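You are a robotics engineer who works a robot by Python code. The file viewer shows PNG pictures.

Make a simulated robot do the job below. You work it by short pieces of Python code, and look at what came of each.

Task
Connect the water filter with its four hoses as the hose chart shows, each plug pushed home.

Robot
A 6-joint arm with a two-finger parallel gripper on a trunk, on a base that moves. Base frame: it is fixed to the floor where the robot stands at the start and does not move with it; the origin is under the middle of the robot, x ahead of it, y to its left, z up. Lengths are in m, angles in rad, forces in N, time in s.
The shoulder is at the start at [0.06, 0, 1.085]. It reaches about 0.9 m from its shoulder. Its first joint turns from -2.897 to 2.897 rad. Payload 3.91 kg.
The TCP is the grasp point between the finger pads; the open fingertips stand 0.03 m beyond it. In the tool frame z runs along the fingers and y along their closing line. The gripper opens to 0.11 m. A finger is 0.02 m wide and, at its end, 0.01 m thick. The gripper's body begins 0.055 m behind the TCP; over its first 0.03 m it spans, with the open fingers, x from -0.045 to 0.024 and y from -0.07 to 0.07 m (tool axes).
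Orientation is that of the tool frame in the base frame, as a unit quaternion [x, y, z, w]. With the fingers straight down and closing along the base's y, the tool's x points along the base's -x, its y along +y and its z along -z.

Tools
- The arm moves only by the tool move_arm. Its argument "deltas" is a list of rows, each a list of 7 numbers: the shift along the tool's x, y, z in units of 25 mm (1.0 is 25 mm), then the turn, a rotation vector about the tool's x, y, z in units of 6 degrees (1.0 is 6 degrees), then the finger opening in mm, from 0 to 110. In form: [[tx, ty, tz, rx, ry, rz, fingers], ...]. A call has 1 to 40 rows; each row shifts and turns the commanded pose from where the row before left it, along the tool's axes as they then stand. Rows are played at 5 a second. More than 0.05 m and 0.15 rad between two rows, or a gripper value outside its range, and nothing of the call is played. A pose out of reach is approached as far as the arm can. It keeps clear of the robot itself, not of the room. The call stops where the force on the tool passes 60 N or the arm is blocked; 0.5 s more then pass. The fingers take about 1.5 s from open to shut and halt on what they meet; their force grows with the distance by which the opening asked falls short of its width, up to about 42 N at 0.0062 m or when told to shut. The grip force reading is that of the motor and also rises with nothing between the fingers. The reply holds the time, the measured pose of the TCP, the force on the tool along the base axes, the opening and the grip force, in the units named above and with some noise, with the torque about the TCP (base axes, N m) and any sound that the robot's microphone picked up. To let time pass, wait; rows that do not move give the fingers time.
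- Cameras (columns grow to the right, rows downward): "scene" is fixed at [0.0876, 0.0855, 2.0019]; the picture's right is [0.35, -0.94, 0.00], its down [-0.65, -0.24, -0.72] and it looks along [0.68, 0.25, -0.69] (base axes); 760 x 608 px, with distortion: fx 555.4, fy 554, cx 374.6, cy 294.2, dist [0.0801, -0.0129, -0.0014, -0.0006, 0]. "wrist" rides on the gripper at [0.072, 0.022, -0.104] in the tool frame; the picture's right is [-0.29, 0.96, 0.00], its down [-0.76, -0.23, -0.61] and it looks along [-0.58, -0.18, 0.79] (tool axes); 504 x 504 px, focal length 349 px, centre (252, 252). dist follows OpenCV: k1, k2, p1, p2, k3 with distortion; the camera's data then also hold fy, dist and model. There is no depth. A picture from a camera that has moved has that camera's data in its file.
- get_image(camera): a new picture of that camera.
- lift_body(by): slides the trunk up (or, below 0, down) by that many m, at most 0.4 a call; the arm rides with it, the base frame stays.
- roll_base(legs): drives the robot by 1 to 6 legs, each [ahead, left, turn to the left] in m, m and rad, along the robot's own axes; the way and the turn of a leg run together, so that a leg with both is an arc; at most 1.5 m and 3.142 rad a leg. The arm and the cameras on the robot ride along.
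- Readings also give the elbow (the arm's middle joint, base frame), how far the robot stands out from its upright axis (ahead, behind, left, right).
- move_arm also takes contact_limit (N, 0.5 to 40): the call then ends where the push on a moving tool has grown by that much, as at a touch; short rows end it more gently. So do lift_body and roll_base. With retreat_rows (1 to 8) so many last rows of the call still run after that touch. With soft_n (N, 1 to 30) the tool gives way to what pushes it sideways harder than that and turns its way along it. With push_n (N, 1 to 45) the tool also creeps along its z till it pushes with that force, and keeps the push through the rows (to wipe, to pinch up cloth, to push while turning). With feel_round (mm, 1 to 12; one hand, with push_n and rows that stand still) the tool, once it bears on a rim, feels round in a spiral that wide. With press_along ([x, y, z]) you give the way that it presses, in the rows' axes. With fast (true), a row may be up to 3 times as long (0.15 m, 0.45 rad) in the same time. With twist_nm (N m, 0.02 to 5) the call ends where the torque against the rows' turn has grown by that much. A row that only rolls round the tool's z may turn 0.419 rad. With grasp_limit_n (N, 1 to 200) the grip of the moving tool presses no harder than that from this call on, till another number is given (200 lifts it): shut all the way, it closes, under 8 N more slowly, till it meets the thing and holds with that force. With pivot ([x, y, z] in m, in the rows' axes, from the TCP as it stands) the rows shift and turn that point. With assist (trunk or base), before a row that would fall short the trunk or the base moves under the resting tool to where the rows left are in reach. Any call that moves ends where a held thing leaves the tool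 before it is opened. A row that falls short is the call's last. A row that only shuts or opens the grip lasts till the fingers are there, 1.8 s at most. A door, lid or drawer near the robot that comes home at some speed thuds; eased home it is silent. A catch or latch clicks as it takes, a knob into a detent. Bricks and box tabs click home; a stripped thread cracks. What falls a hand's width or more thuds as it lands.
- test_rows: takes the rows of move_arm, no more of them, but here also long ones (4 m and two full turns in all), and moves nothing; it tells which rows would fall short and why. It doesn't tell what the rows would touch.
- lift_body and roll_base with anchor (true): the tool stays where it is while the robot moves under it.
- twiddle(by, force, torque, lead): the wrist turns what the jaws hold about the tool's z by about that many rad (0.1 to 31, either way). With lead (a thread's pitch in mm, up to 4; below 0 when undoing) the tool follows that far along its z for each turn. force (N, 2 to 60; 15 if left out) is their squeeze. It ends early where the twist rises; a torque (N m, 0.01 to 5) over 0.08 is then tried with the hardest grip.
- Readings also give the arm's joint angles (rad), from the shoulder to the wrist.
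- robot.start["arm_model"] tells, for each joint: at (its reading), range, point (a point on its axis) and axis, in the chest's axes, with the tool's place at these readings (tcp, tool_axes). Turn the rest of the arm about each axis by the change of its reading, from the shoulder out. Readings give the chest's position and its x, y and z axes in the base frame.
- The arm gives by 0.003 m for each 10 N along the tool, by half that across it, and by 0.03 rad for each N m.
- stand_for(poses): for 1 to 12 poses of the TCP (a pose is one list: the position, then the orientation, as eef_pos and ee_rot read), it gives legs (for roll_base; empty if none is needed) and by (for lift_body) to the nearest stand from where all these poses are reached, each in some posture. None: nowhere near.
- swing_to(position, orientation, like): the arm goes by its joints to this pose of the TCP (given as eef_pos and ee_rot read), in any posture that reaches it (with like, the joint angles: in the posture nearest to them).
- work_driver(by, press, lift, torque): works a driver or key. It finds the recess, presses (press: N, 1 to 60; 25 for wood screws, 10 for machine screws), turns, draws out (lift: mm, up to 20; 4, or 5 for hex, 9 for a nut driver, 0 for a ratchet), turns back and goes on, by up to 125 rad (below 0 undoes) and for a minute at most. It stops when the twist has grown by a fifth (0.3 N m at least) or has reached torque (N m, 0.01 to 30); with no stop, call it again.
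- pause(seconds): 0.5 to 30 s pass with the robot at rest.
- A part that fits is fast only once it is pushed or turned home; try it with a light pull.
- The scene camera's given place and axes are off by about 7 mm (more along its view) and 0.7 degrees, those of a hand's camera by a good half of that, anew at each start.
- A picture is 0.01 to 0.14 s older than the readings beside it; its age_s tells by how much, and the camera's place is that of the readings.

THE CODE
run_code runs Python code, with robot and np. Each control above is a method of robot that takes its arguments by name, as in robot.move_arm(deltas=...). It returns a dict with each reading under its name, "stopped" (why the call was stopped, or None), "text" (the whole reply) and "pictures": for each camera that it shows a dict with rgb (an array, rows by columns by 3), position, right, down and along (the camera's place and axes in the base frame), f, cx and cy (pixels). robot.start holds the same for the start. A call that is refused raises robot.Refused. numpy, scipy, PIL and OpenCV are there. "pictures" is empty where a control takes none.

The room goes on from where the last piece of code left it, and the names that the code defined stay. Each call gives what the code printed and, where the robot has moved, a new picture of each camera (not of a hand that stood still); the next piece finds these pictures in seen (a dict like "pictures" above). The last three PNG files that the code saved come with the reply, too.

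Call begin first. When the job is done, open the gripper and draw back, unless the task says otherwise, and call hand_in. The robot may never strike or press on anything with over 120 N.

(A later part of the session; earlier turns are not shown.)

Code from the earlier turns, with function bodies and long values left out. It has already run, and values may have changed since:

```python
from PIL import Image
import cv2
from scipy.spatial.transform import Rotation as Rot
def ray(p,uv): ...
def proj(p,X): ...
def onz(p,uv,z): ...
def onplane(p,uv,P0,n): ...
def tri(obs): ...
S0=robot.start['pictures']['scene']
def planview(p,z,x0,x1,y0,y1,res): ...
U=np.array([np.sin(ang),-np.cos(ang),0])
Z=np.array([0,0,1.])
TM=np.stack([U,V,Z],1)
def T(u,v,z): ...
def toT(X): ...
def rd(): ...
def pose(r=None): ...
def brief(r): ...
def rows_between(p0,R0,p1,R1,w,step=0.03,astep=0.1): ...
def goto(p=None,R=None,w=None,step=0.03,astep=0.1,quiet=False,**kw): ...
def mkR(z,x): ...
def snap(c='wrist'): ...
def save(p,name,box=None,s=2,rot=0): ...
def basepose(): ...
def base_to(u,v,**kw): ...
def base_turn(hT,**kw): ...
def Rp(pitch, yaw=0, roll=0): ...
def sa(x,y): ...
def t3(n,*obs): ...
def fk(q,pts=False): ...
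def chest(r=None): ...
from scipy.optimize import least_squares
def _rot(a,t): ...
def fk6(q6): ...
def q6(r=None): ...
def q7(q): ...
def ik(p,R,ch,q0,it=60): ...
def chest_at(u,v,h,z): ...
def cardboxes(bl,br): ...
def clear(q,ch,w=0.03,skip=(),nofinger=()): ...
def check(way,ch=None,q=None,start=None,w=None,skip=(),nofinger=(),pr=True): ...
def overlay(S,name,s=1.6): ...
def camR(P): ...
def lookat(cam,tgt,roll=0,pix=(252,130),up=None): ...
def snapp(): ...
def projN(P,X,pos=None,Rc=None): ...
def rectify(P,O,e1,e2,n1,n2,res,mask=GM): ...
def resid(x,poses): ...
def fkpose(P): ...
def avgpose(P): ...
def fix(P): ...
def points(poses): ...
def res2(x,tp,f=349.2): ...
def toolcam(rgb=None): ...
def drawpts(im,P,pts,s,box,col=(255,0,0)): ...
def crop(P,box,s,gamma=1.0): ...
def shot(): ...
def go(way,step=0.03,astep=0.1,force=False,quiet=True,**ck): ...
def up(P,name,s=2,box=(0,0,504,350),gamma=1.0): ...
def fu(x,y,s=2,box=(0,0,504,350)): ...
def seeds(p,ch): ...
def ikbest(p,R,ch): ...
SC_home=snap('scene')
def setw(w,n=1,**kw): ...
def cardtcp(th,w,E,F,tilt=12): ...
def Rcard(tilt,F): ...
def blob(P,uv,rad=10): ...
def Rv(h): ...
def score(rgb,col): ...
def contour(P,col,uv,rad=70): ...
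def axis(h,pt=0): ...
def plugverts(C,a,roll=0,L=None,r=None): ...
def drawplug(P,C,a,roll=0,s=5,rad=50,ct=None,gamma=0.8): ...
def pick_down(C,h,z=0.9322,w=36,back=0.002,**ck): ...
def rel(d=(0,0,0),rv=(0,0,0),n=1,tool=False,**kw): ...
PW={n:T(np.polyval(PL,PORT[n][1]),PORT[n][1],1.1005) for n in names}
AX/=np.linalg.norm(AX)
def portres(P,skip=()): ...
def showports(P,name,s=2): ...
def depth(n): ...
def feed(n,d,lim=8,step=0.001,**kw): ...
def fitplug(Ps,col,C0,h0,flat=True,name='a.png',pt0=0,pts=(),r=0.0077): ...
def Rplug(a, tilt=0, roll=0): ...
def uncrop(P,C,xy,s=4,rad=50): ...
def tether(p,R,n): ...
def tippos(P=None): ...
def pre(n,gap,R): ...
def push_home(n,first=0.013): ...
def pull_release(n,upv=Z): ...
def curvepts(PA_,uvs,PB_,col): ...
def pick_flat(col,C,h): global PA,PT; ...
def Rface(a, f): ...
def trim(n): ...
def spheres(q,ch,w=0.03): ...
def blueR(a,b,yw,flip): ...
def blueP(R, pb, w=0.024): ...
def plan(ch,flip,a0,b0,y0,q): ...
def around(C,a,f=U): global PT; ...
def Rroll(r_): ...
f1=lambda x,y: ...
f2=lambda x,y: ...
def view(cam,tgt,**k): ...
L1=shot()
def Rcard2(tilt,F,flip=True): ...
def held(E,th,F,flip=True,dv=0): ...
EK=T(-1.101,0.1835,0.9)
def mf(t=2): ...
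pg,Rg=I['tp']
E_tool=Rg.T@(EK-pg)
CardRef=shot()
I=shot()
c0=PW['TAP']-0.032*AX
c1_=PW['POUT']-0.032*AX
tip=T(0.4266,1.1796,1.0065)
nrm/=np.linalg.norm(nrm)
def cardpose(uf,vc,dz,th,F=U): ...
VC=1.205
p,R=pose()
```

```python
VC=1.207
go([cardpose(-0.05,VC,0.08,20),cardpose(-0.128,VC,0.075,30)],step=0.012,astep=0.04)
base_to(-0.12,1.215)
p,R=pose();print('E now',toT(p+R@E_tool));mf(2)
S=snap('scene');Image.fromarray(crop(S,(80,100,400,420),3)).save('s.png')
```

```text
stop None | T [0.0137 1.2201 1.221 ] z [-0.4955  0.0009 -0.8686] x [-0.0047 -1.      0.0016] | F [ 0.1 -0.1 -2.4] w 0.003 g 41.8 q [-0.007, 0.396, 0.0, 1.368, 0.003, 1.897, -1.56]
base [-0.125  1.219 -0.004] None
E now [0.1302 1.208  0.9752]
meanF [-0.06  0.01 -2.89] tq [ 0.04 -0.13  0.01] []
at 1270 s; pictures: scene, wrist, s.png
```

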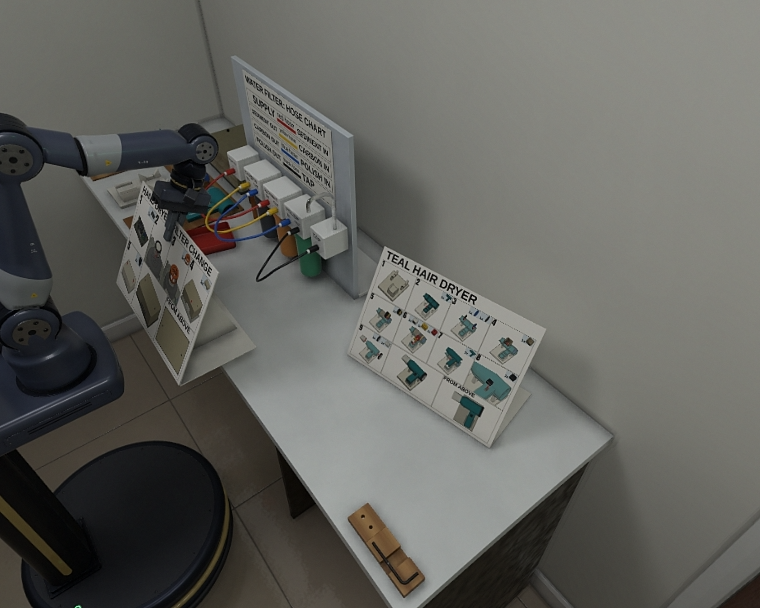

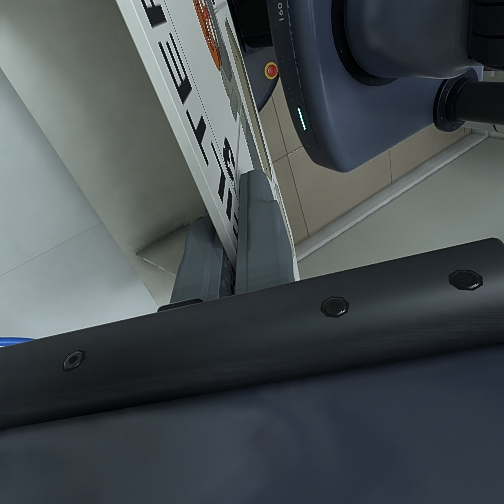

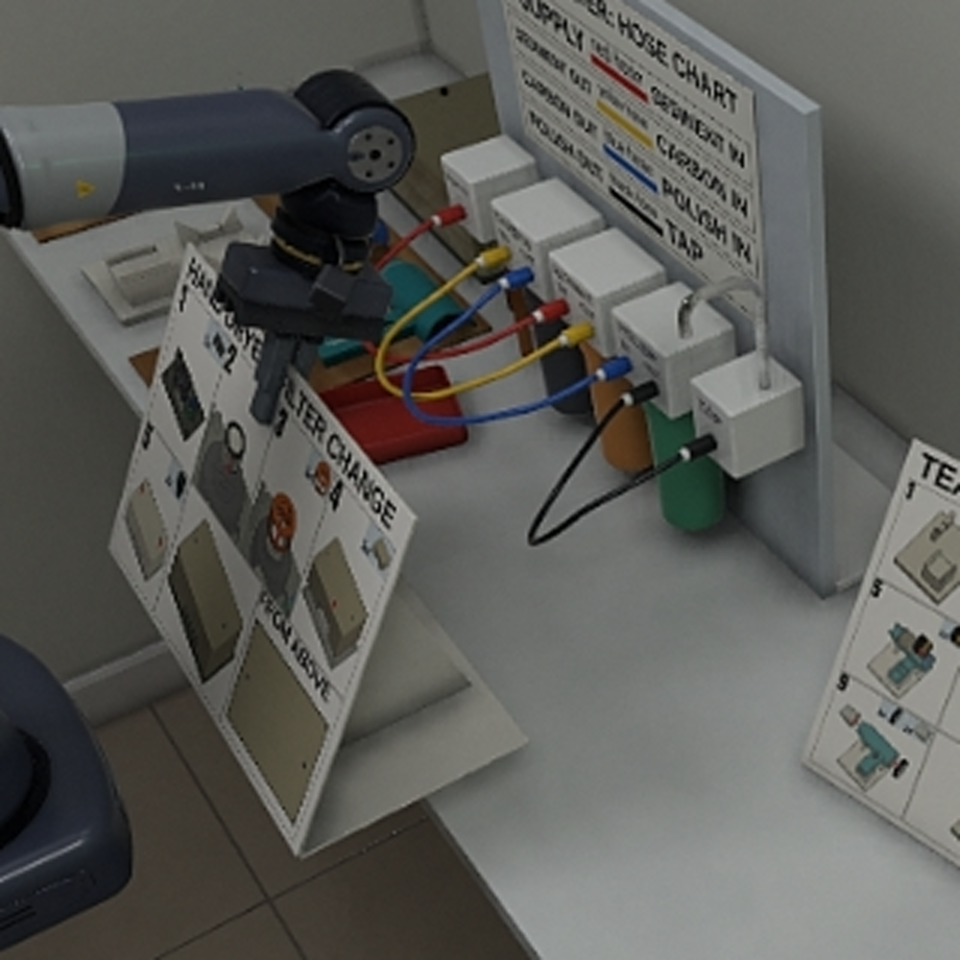

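```python
base_to(-0.022,1.215)
p,R=pose();print('E now',toT(p+R@E_tool));F0c=mf(4)
steps=[(0.245,0.075,30),(0.26,0.068,30),(0.275,0.058,30),(0.29,0.046,30),(0.305,0.034,29.5),(0.32,0.022,28.5),(0.332,0.012,27.5),(0.338,0.0,27)]
print(check([cardpose(u_,VC,dz,th) for u_,dz,th in steps],w=0.036))
S=snap('scene');Image.fromarray(crop(S,(120,100,400,380),3)).save('s.png')
```

```text
base [-0.023  1.208 -0.006] None
E now [0.2329 1.2041 0.9755]
meanF [-0.11  0.15 -2.62] tq [ 0.07 -0.11  0.03] []
  -> [0.386 1.219 1.219] err 0.0001 dq 0.02 q5min 1.90 [-0.02  0.44  1.32  0.01  1.91 -1.55] {}
  -> [0.401 1.219 1.212] err 0.0001 dq 0.02 q5min 1.91 [-0.02  0.48  1.28  0.01  1.91 -1.55] {}
  -> [0.416 1.219 1.202] err 0.0000 dq 0.02 q5min 1.90 [-0.02  0.53  1.24  0.01  1.9  -1.56] {}
  -> [0.431 1.219 1.19 ] err 0.0000 dq 0.02 q5min 1.89 [-0.02  0.58  1.2   0.01  1.89 -1.56] {}
  -> [0.444 1.219 1.179] err 0.0001 dq 0.02 q5min 1.87 [-0.02  0.62  1.17  0.01  1.87 -1.56] {'tap': (0.045, 'cam')}
  -> [0.455 1.219 1.17 ] err 0.0000 dq 0.01 q5min 1.84 [-0.02  0.64  1.15  0.01  1.84 -1.56] {'tap': (0.036, 'cam')}
  -> [0.463 1.219 1.162] err 0.0000 dq 0.01 q5min 1.82 [-0.02  0.66  1.14  0.01  1.82 -1.56] {'blocks': (0.046, 'body'), 'tap': (0.031, 'cam')}
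  -> [0.466 1.219 1.151] err 0.0000 dq 0.02 q5min 1.79 [-0.02  0.68  1.15  0.01  1.79 -1.56] {'blocks': (0.036, 'body'), 'tap': (0.029, 'cam')}
(True, array([-0.0166,  0.6766,  1.15  ,  0.0063,  1.7863, -1.5573]))
at 1276 s; pictures: scene, wrist, s.png
```

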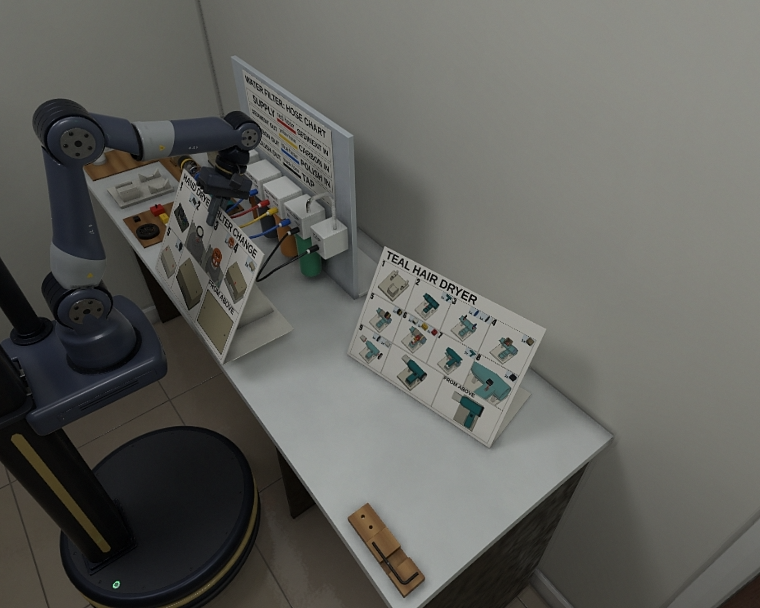

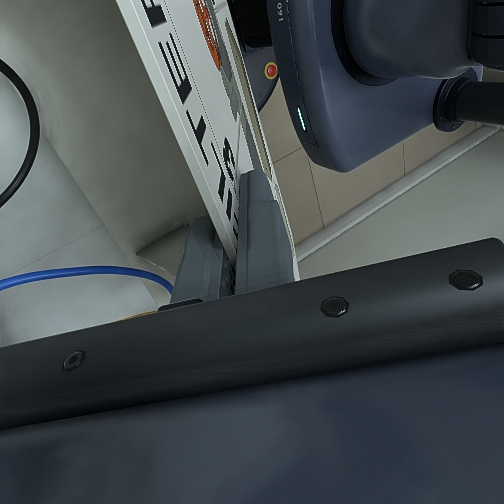

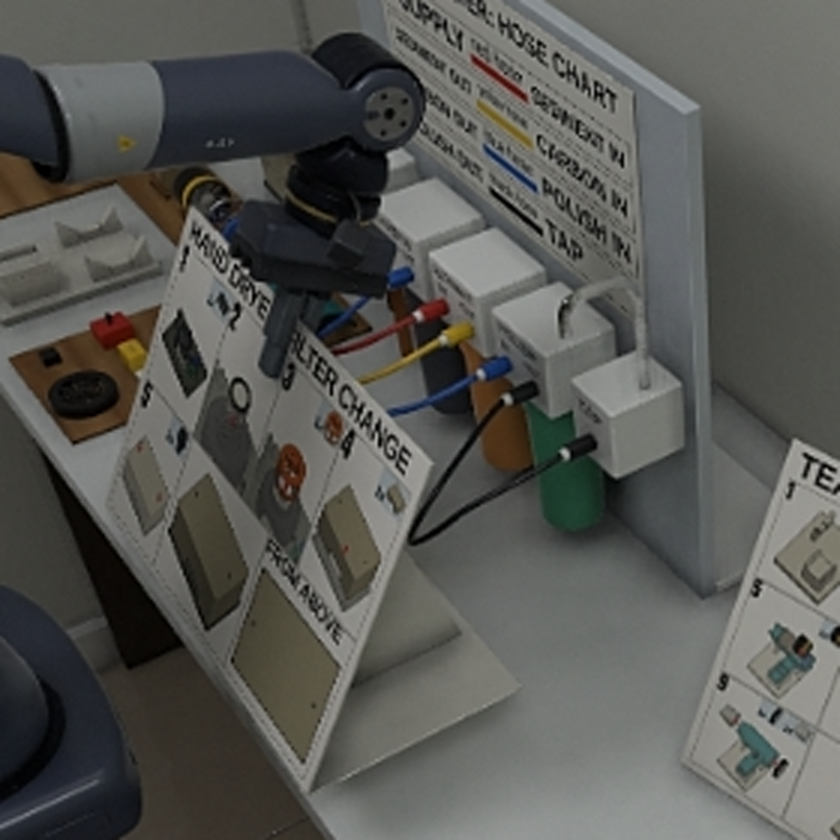

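```python
ims=[]
for u_,dz,th in [(0.25,0.078,30),(0.265,0.070,30),(0.278,0.055,30)]:
    goto(*cardpose(u_,VC,dz,th),step=0.003,astep=0.02,quiet=True,contact_limit=4)
    print(u_,(mf(3)-F0c).round(2));I=shot();ims.append(crop(I,(0,100,260,350),2,0.8))
Image.fromarray(np.hstack(ims)).save('a.png')
S=snap('scene');Image.fromarray(crop(S,(120,100,400,380),3)).save('s.png')
```

```text
meanF [-0.55  0.03 -2.81] tq [ 0.04 -0.08  0.03] []
0.25 [-0.44 -0.13 -0.19]
meanF [-0.45  0.11 -2.81] tq [-0.   -0.07  0.04] []
0.265 [-0.34 -0.04 -0.19]
meanF [-0.41 -0.11 -2.76] tq [ 0.03 -0.09  0.07] []
0.278 [-0.3  -0.26 -0.14]
at 1292 s; pictures: scene, wrist, a.png, s.png
```

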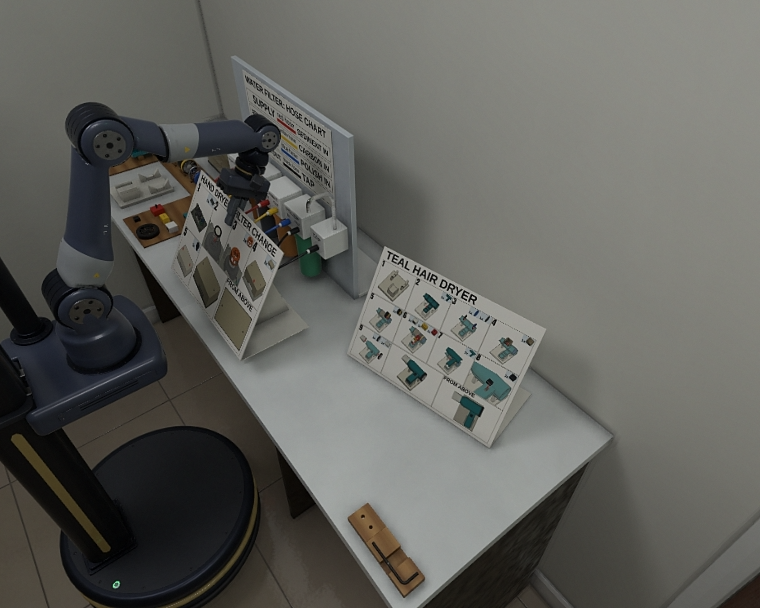

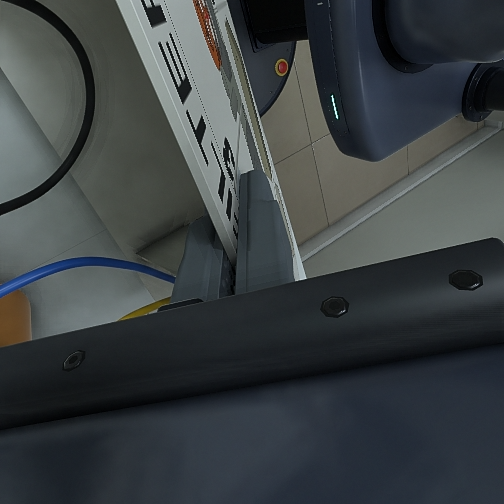

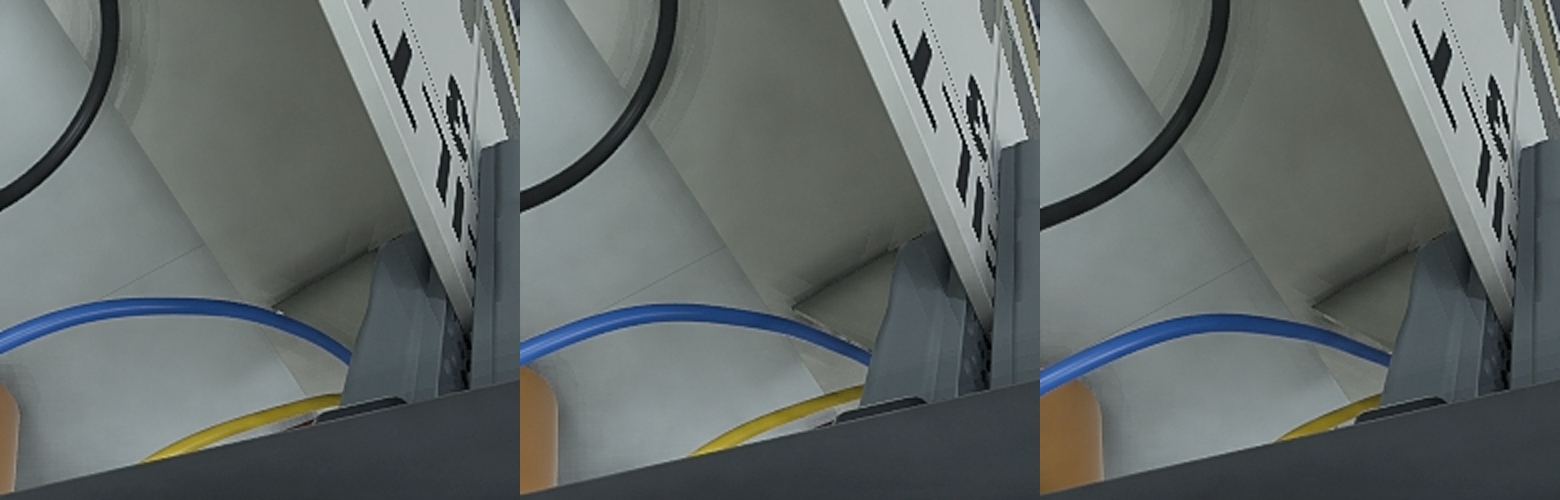

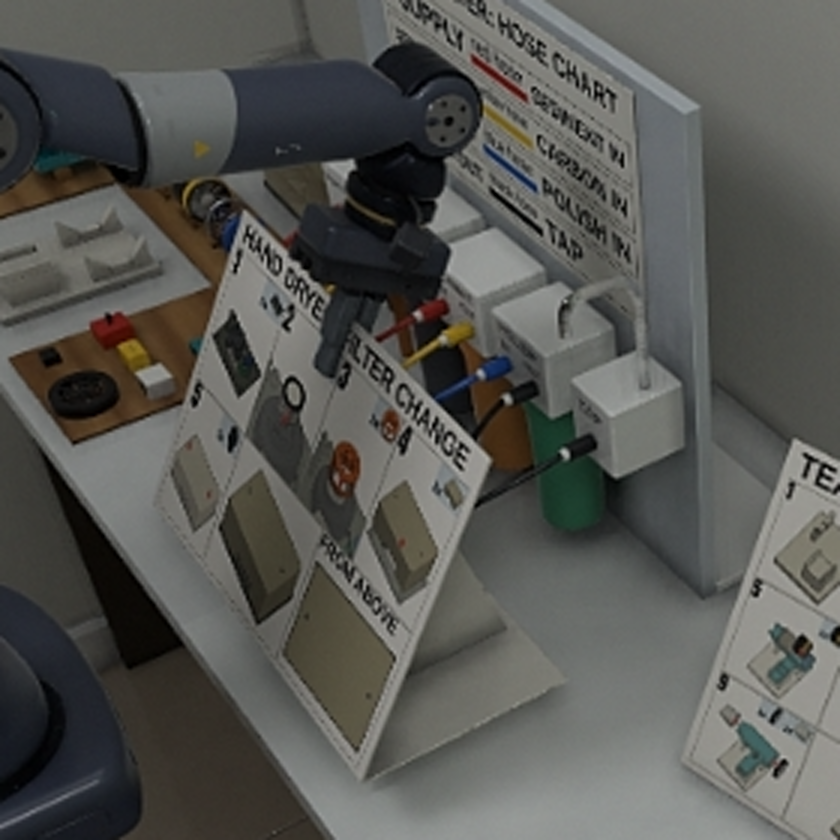

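```python
ims=[]
for u_,dz,th in [(0.292,0.040,30),(0.308,0.026,29.5),(0.324,0.014,28.5)]:
    goto(*cardpose(u_,VC,dz,th),step=0.003,astep=0.02,quiet=True,contact_limit=4)
    print(u_,(mf(3)-F0c).round(2));I=shot();ims.append(crop(I,(0,100,260,350),2,0.8))
Image.fromarray(np.hstack(ims)).save('a.png')
S=snap('scene');Image.fromarray(crop(S,(120,100,400,380),3)).save('s.png')
```

```text
meanF [-0.48  0.1  -2.87] tq [ 0.03 -0.09  0.03] []
0.292 [-0.37 -0.05 -0.25]
meanF [-0.56 -0.23 -2.59] tq [ 0.04 -0.05  0.05] []
0.308 [-0.44 -0.38  0.03]
meanF [-0.62 -0.41 -2.54] tq [ 0.   -0.04  0.08] []
0.324 [-0.51 -0.56  0.08]
at 1307 s; pictures: scene, wrist, a.png, s.png
```

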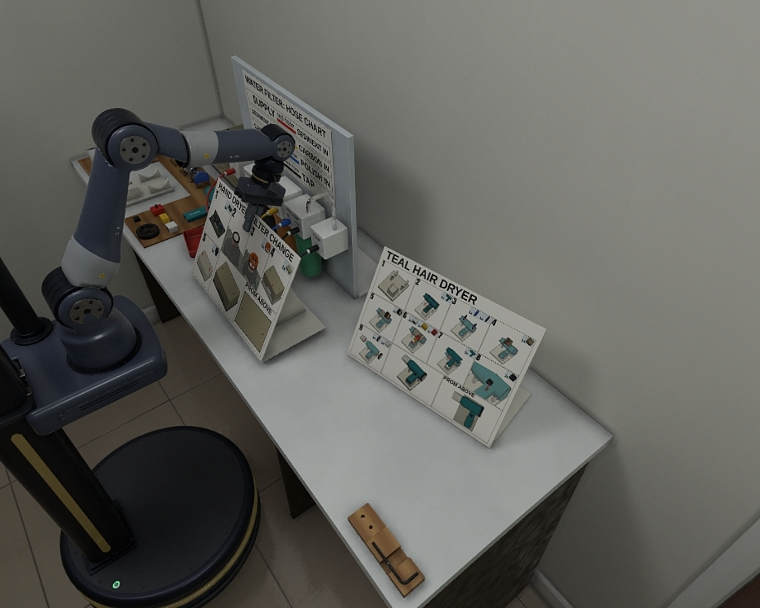

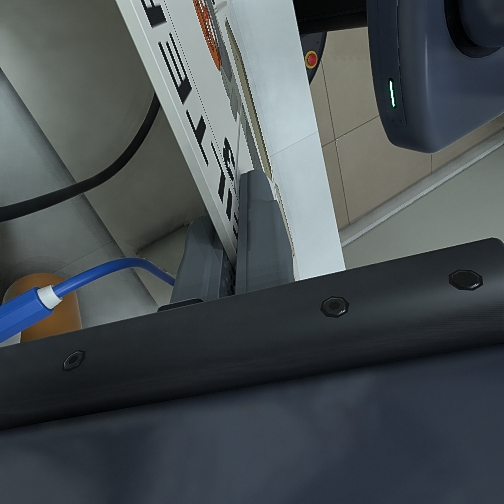

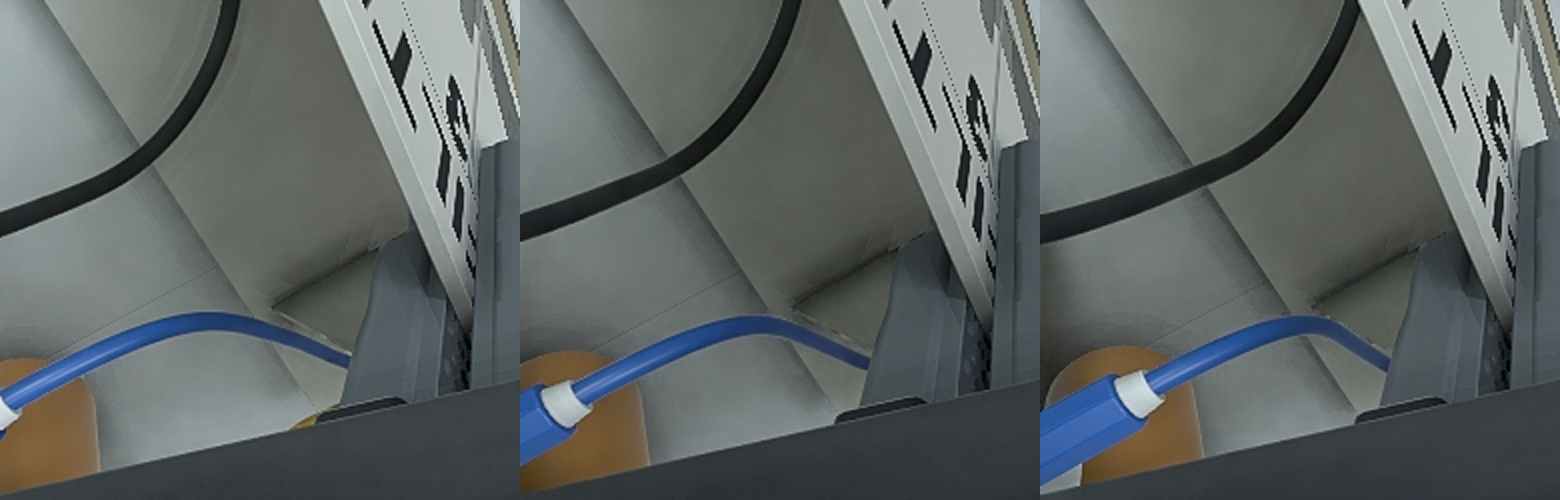

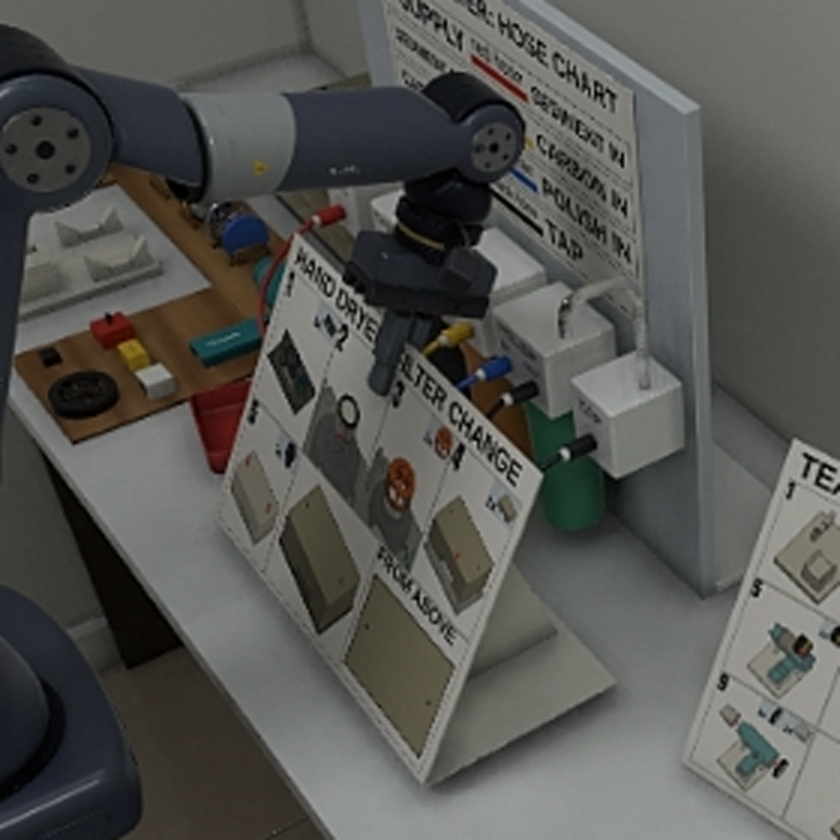

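```python
go_=cardpose(0.340,VC+0.002,0.007,28.5)
print(check([go_],w=0.036))
goto(*go_,step=0.003,astep=0.02,quiet=True,contact_limit=4)
print((mf(3)-F0c).round(2))
for i in range(9):
    rel(-0.0012*Z);F=mf(1)
    if F[2]>-1.2: break
I=shot();p,R=I['tp'];print('E',toT(p+R@E_tool))
S=snap('scene');Image.fromarray(np.hstack([crop(P,(170,130,380,380),3) for P in (S0,S)])).save('s.png')
```

```text
-> [0.475 1.221 1.155] err 0.0000 dq 0.03 q5min 1.83 [-0.02  0.71  1.09  0.01  1.84 -1.55] {'board': (0.037, 'fore'), 'blocks': (0.032, 'body'), 'tap': (0.023, 'cam')}
(True, array([-0.0202,  0.7105,  1.09  ,  0.0085,  1.8382, -1.5535]))
meanF [-1.1  -0.02 -2.84] tq [ 0.01 -0.01  0.08] []
[-0.99 -0.18 -0.22]
stop None | T [0.4757 1.2204 1.1546] z [-0.4729  0.     -0.8811] x [-0.0015 -1.      0.0008] | F [-0.2 -0.  -2.3] w 0.003 g 41.6 q [-0.016, 0.703, 0.0, 1.1, 0.007, 1.833, -1.555]
meanF [-0.97 -0.45 -2.7 ] tq [ 0.01 -0.    0.06] []
stop None | T [0.475  1.219  1.1533] z [-0.4729  0.     -0.8811] x [-0.0015 -1.      0.0008] | F [-1.  -0.5 -3.1] w 0.003 g 42.0 q [-0.014, 0.705, 0.0, 1.1, 0.007, 1.829, -1.557]
meanF [-0.54 -0.27 -2.32] tq [-0.03 -0.02  0.07] []
stop None | T [0.4731 1.2199 1.1525] z [-0.4746  0.0014 -0.8802] x [-0.0034 -1.      0.0003] | F [-0.9  0.3 -2.2] w 0.003 g 41.6 q [-0.016, 0.705, 0.0, 1.105, 0.007, 1.824, -1.555]
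meanF [-0.8  -0.16 -2.24] tq [ 0.04 -0.05  0.07] []
stop None | T [0.4733 1.2197 1.1524] z [-0.4746  0.0014 -0.8802] x [-0.0034 -1.      0.0003] | F [-0.8 -0.9 -3.6] w 0.003 g 42.1 q [-0.014, 0.705, 0.0, 1.105, 0.007, 1.824, -1.557]
meanF [-1.03 -0.57 -2.29] tq [-0.01 -0.01  0.09] []
stop None | T [0.4726 1.2195 1.1499] z [-0.4763 -0.002  -0.8793] x [-0.0025 -1.      0.0037] | F [-1.2 -0.4 -2.8] w 0.003 g 42.3 q [-0.016, 0.705, 0.0, 1.108, 0.005, 1.82, -1.555]
meanF [-0.71 -0.21 -2.16] tq [-0.04  0.    0.06] []
stop None | T [0.4748 1.2189 1.1492] z [-0.4764 -0.0027 -0.8792] x [ 0.0001 -1.      0.003 ] | F [-0.5 -0.2 -0.9] w 0.003 g 42.0 q [-0.014, 0.71, 0.0, 1.107, 0.003, 1.822, -1.555]
meanF [-0.13 -0.46 -1.04] tq [-0.12  0.08  0.1 ] []
E [0.3404 1.2055 0.9016]
at 1321 s; pictures: scene, wrist, s.png
```

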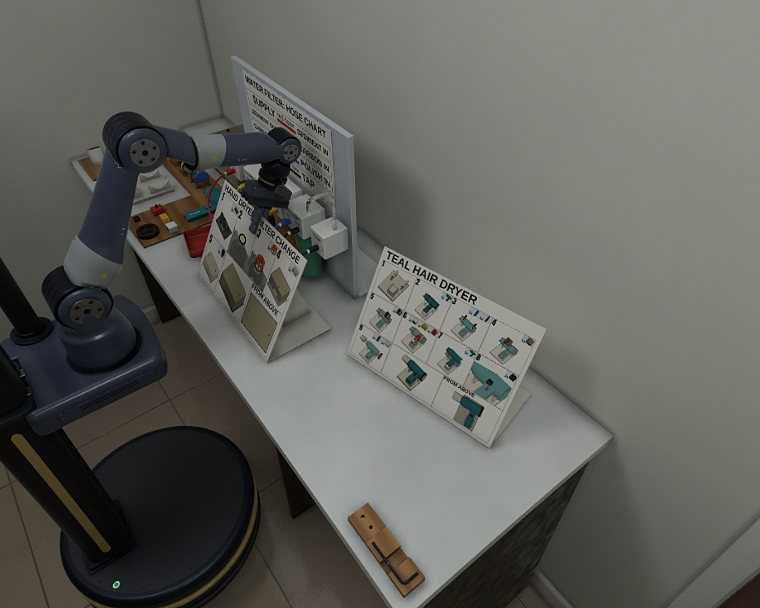

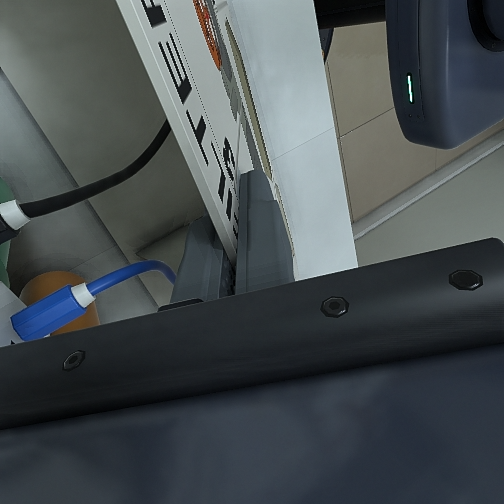

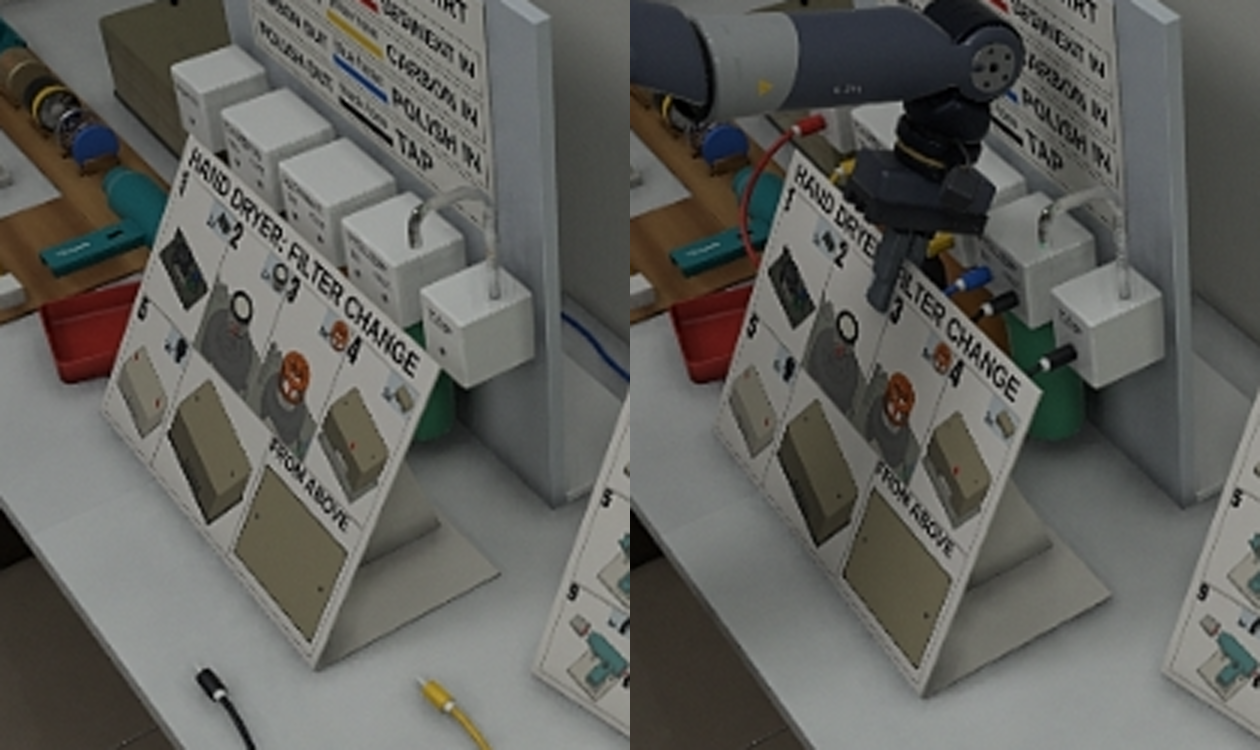

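```python
sc=lambda x,y:np.array([x,y])/3-0.5+[170,130]
H_={'br':toT(onz(S0,sc(317,669),0.9)),'bl':toT(onz(S0,sc(100,412),0.9)),'rr':toT(onz(S0,sc(501,574),0.902))}
N_={'br':toT(onz(S0,sc(293,698),0.9)),'bl':toT(onz(S0,sc(83,432),0.9)),'rr':toT(onz(S0,sc(481,597),0.905))}
for k in H_: print(k,H_[k],N_[k]-H_[k],np.linalg.norm(N_[k]-H_[k]))
rel(-0.0008*Z);mf(1)
ims=[]
for w in (7,12,18,26):
    setw(w,2);mf(1);I=shot();ims.append(crop(I,(60,0,340,350),1.5,0.8))
Image.fromarray(np.hstack(ims)).save('a.png')
S=snap('scene');Image.fromarray(np.hstack([crop(P,(170,130,380,380),3) for P in (S0,S)])).save('s.png')
```

```text
br [0.3828 1.0171 0.9   ] [-0.0319 -0.0158  0.    ] 0.03561677095367194
bl [0.3783 1.4409 0.9   ] [-0.026  -0.0181  0.    ] 0.03170554020634534
rr [0.5708 1.0137 0.902 ] [-0.0316 -0.0152  0.003 ] 0.035201940131073216
stop None | T [0.475  1.2195 1.1488] z [-0.4796 -0.0004 -0.8775] x [-0.0021 -1.      0.0016] | F [-0.3 -1.5  0.3] w 0.003 g 42.3 q [-0.016, 0.714, 0.0, 1.103, 0.003, 1.824, -1.555]
meanF [ 0.19 -1.15  0.63] tq [-0.15  0.14  0.15] []
stop None | T [0.4751 1.2192 1.148 ] z [-0.4763  0.0016 -0.8793] x [-0.001  -1.     -0.0013] | F [ 0.1 -0.  -0.3] w 0.0073 g 0.1 q [-0.014, 0.71, 0.0, 1.11, 0.009, 1.817, -1.559]
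meanF [-0.11  0.02 -0.22] tq [-0.03 -0.03  0.04] []
stop None | T [0.4744 1.2197 1.1479] z [-0.4755  0.0033 -0.8797] x [-0.0014 -1.     -0.003 ] | F [ 0.3 -0.3  0.3] w 0.0114 g 0.0 q [-0.014, 0.71, 0.0, 1.108, 0.009, 1.817, -1.559]
meanF [-0.    0.08  0.  ] tq [ 0.01 -0.    0.02] []
stop None | T [0.4749 1.2194 1.1472] z [-0.4778  0.0026 -0.8785] x [-0.0012 -1.     -0.0022] | F [0.3 0.5 0.3] w 0.0177 g 0.2 q [-0.014, 0.714, 0.0, 1.107, 0.009, 1.817, -1.559]
meanF [ 0.04 -0.21 -0.11] tq [ 0.    0.   -0.01] []
stop None | T [0.4745 1.2198 1.1476] z [-0.4771 -0.0001 -0.8788] x [-0.0006 -1.      0.0004] | F [-0.4  0.3  0.1] w 0.0255 g 0.0 q [-0.016, 0.712, 0.0, 1.107, 0.009, 1.819, -1.557]
meanF [ 0.08  0.1  -0.29] tq [-0.03 -0.02 -0.02] []
at 1332 s; pictures: scene, wrist, a.png, s.png
```

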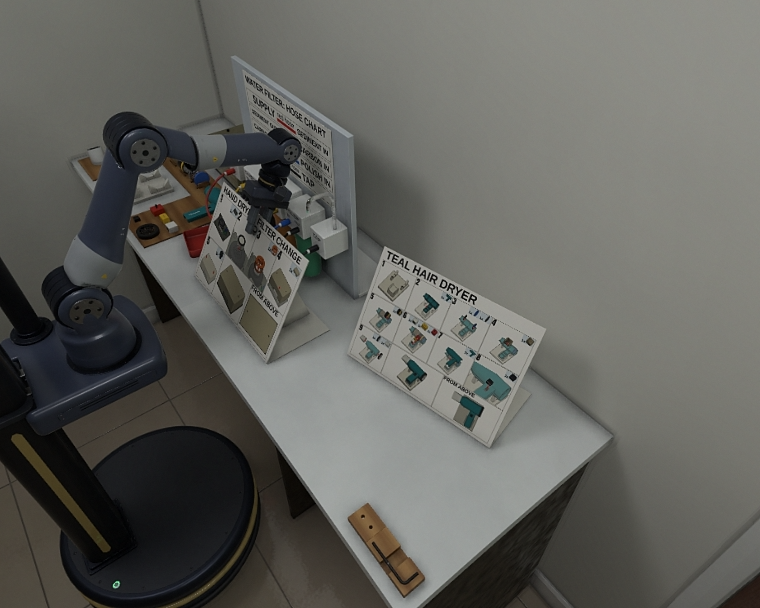

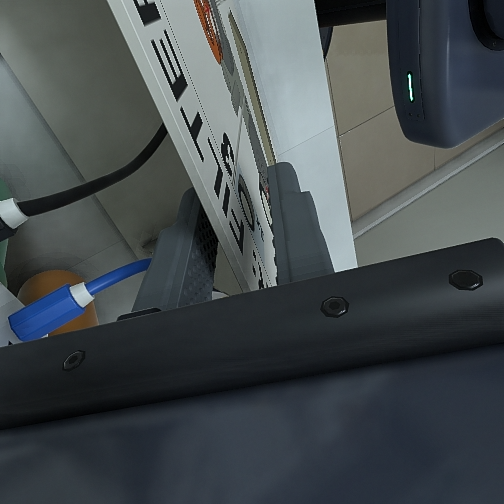

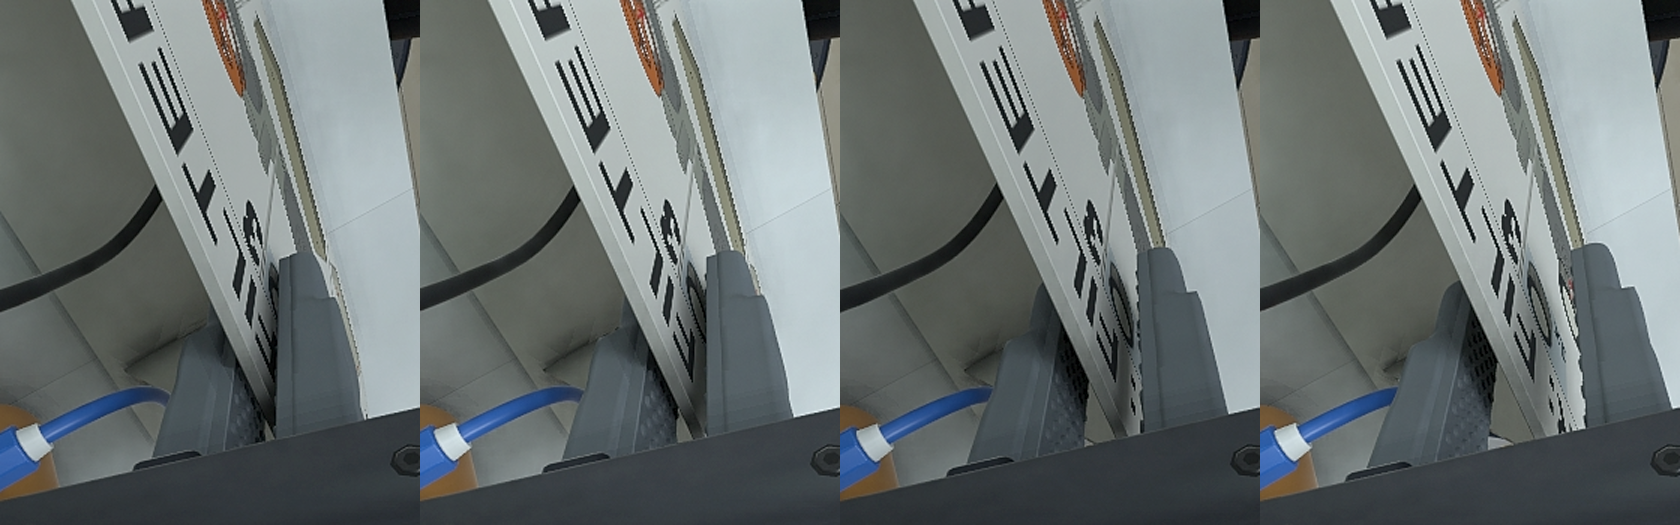

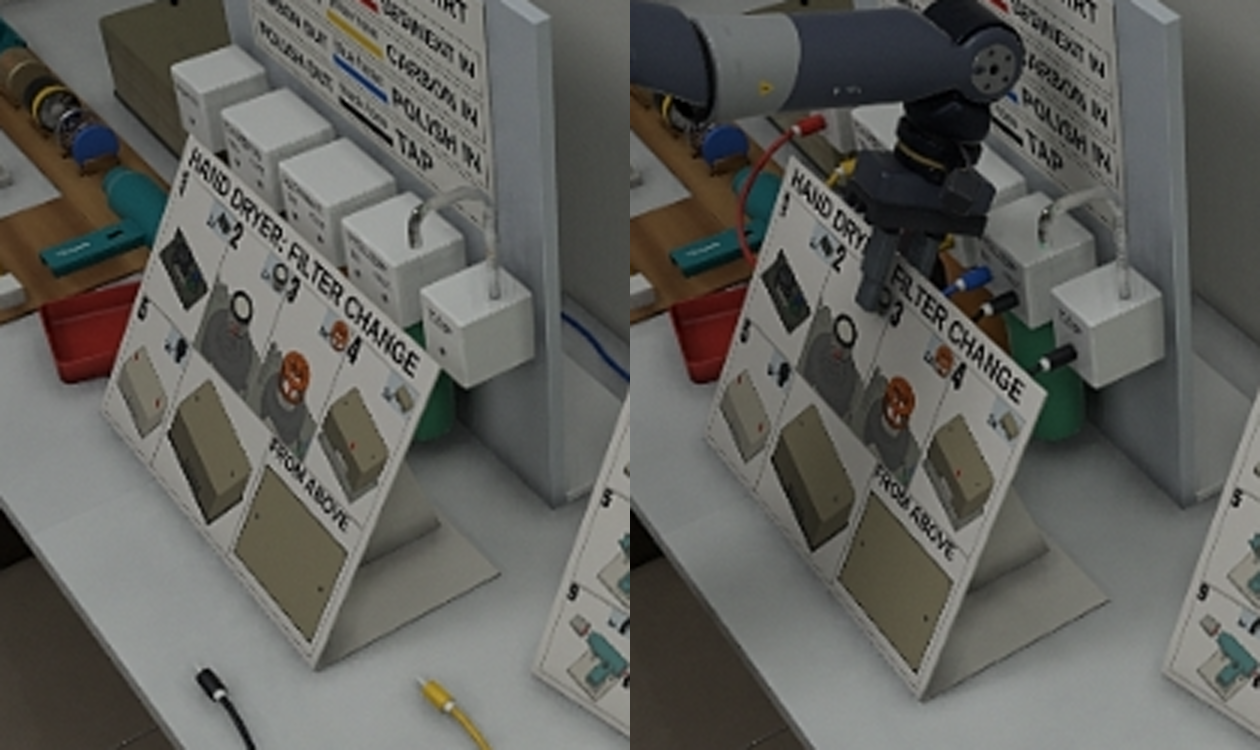

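```python
def scene_avg(n=4):
    return np.mean([snap('scene')['rgb'].astype(np.float32) for i in range(n)],0)
def card_offset(img,pr=True):
    # fit shift (u,v) and yaw of the card by matching its face between the start picture and now
    g0=cv2.GaussianBlur(S0['rgb'].astype(np.float32).mean(2),(0,0),0.9);g1=cv2.GaussianBlur(img.astype(np.float32).mean(2),(0,0),0.9)
    from scipy.ndimage import map_coordinates as mc
    Eh=(H_['br']+H_['bl'])/2;ev=(H_['bl']-H_['br']);ev/=np.linalg.norm(ev);eu=np.cross(ev,[0,0,1.])
    s,t=np.meshgrid(np.linspace(-0.2,0.2,90),np.linspace(0.01,0.22,50));s=s.ravel();t=t.ravel()
    X=s[:,None]*ev+t[:,None]*(0.5*eu+0.866*np.array([0,0,1.]))
    def px(x):
        Y=X@Rot.from_rotvec([0,0,x[2]]).as_matrix().T+Eh+[x[0],x[1],0]
        return projN(S0,Y@TM.T)
    u0=px([0,0,0]);a0=mc(g0,[u0[:,1],u0[:,0]],order=1);a0=(a0-a0.mean())/a0.std()
    def f(x):
        u1=px(x);a1=mc(g1,[u1[:,1],u1[:,0]],order=1);return (a1-a1.mean())/a1.std()-a0
    best=min((least_squares(f,[du,dv,0],x_scale=[.002,.002,.01],diff_step=None,loss='soft_l1') for du in(-0.04,-0.03,-0.02) for dv in(-0.02,-0.01,0.0)),key=lambda r:r.cost)
    x=best.x;Rz=Rot.from_rotvec([0,0,x[2]]).as_matrix()
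    d={k:np.linalg.norm(Rz@o-o+[x[0],x[1],0]) for k,o in dict(front=0*eu,mid=0.09*eu,fl=0.21*ev,fr=-0.21*ev,rl=0.21*ev+0.19*eu,rr=-0.21*ev+0.19*eu).items()}
    if pr: print('du %.1f dv %.1f mm yaw %.2f deg rms %.2f'%(x[0]*1e3,x[1]*1e3,np.degrees(x[2]),best.fun.std()),{k:round(float(q)*1e3,1) for k,q in d.items()})
    return x
print(np.abs(T(1,2,3)-np.array([1,2,3.])@TM.T).max())
card_offset(SC_home['rgb'])
card_offset(scene_avg());mf(20);card_offset(scene_avg());mf(30);card_offset(scene_avg())
```

```text
0.0
du 0.0 dv 0.2 mm yaw -0.06 deg rms 0.05 {'front': 0.2, 'mid': 0.1, 'fl': 0.3, 'fr': 0.2, 'rl': 0.2, 'rr': 0.2}
du -0.9 dv 2.0 mm yaw -0.84 deg rms 0.18 {'front': 2.2, 'mid': 1.1, 'fl': 3.0, 'fr': 4.4, 'rl': 2.3, 'rr': 4.0}
meanF [-0.05  0.   -0.01] tq [ 0.01  0.01 -0.02] []
du -0.9 dv 2.0 mm yaw -0.83 deg rms 0.18 {'front': 2.2, 'mid': 1.1, 'fl': 3.0, 'fr': 4.4, 'rl': 2.3, 'rr': 4.0}
meanF [-0.03 -0.03  0.  ] tq [ 0.   -0.02  0.01] []
du -0.9 dv 2.0 mm yaw -0.83 deg rms 0.18 {'front': 2.2, 'mid': 1.1, 'fl': 3.0, 'fr': 4.4, 'rl': 2.3, 'rr': 4.0}
at 1382 s; pictures: scene, wrist
```

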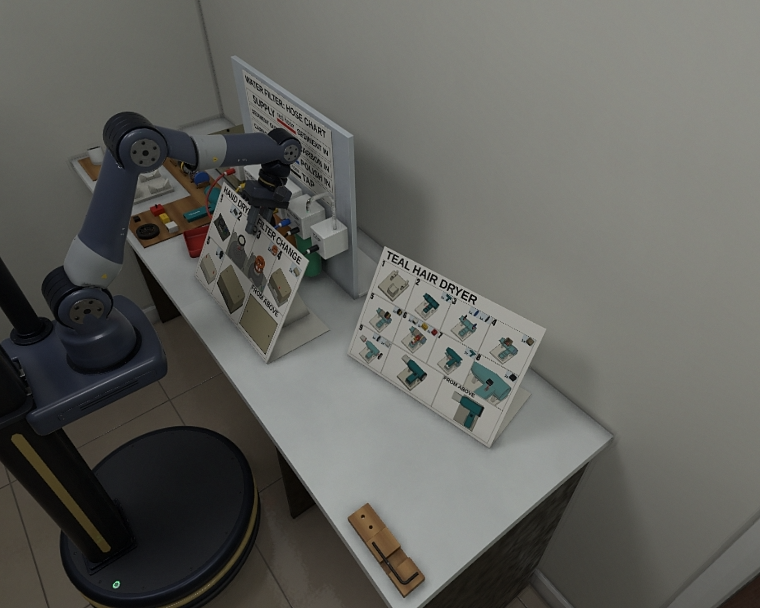

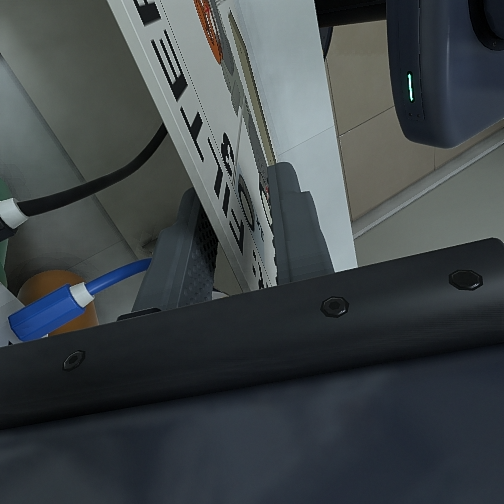

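```python
print(projN(S0,T(*H_['br'])),proj(S0,T(*H_['br'])),sc(317,669))
```

```text
[189.6998 288.6486] [275.1679 352.5027] [275.1667 352.5   ]
at 1382 s; pictures: none, as the robot has not moved
```

```python
from scipy.ndimage import map_coordinates as mc
def projS(X):
    p=S0;c=(X-p['position'])@np.stack([p['right'],p['down'],p['along']],1);x=c[:,0]/c[:,2];y=c[:,1]/c[:,2]
    k1,k2,p1,p2,k3=p['dist'];r2=x*x+y*y;g=1+k1*r2+k2*r2*r2
    return np.stack([p['cx']+p['f']*(x*g+2*p1*x*y+p2*(r2+2*x*x)),p['cy']+p['fy']*(y*g+p1*(r2+2*y*y)+2*p2*x*y)],1)
def card_offset(img,pr=True,show=None):
    g0=cv2.GaussianBlur(S0['rgb'].astype(np.float32).mean(2),(0,0),0.9);g1=cv2.GaussianBlur(img.astype(np.float32).mean(2),(0,0),0.9)
    Eh=(H_['br']+H_['bl'])/2;ev=(H_['bl']-H_['br']);ev/=np.linalg.norm(ev);eu=np.cross(ev,[0,0,1.]);uu=0.5*eu+0.866*np.array([0,0,1.])
    s,t=np.meshgrid(np.linspace(-0.2,0.2,90),np.linspace(0.01,0.22,50));s=s.ravel();t=t.ravel()
    X=s[:,None]*ev+t[:,None]*uu
    def px(x,X=X): return projS((X@Rot.from_rotvec([0,0,x[2]]).as_matrix().T+Eh+[x[0],x[1],0])@TM.T)
    u0=px([0,0,0]);a0=mc(g0,[u0[:,1],u0[:,0]],order=1);a0=(a0-a0.mean())/a0.std()
    def f(x):
        u1=px(x);a1=mc(g1,[u1[:,1],u1[:,0]],order=1);return (a1-a1.mean())/a1.std()-a0
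    best=min((least_squares(f,[du,dv,0],x_scale=[.002,.002,.01],loss='soft_l1') for du in(-0.04,-0.03,-0.02,0) for dv in(-0.02,-0.01,0.0)),key=lambda r:r.cost)
    x=best.x;Rz=Rot.from_rotvec([0,0,x[2]]).as_matrix()
    d={k:np.linalg.norm(Rz@o-o+[x[0],x[1],0]) for k,o in dict(front=0*eu,mid=0.09*eu,fl=0.21*ev,fr=-0.21*ev,rl=0.21*ev+0.19*eu,rr=-0.21*ev+0.19*eu).items()}
    if pr: print('du %.1f dv %.1f mm yaw %.2f deg rms %.2f'%(x[0]*1e3,x[1]*1e3,np.degrees(x[2]),best.fun.std()),{k:round(float(q)*1e3,1) for k,q in d.items()})
    if show:
        im=crop({'rgb':img.astype(np.uint8)},(170,130,380,380),4).copy();Q=np.array([0.212*ev,-0.212*ev,-0.212*ev+0.304*uu,0.212*ev+0.304*uu])
        for xx,col in (([0,0,0],(0,255,0)),(x,(255,0,255))): cv2.polylines(im,[((px(xx,Q)-[170,130]+0.5)*4).astype(np.int32)],True,col,1)
        Image.fromarray(im).save(show)
    return x
card_offset(SC_home['rgb']);card_offset(S['rgb']);card_offset(scene_avg(),show='a.png')
```

```text
du 1.6 dv -0.4 mm yaw 0.42 deg rms 0.20 {'front': 1.7, 'mid': 1.6, 'fl': 0.5, 'fr': 3.2, 'rl': 0.9, 'rr': 3.3}
du -34.7 dv -17.2 mm yaw 0.43 deg rms 0.30 {'front': 38.7, 'mid': 38.4, 'fl': 40.1, 'fr': 37.3, 'rl': 39.6, 'rr': 36.7}
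du -34.7 dv -17.2 mm yaw 0.43 deg rms 0.30 {'front': 38.7, 'mid': 38.4, 'fl': 40.1, 'fr': 37.3, 'rl': 39.6, 'rr': 36.7}
at 1382 s; pictures: a.png
```

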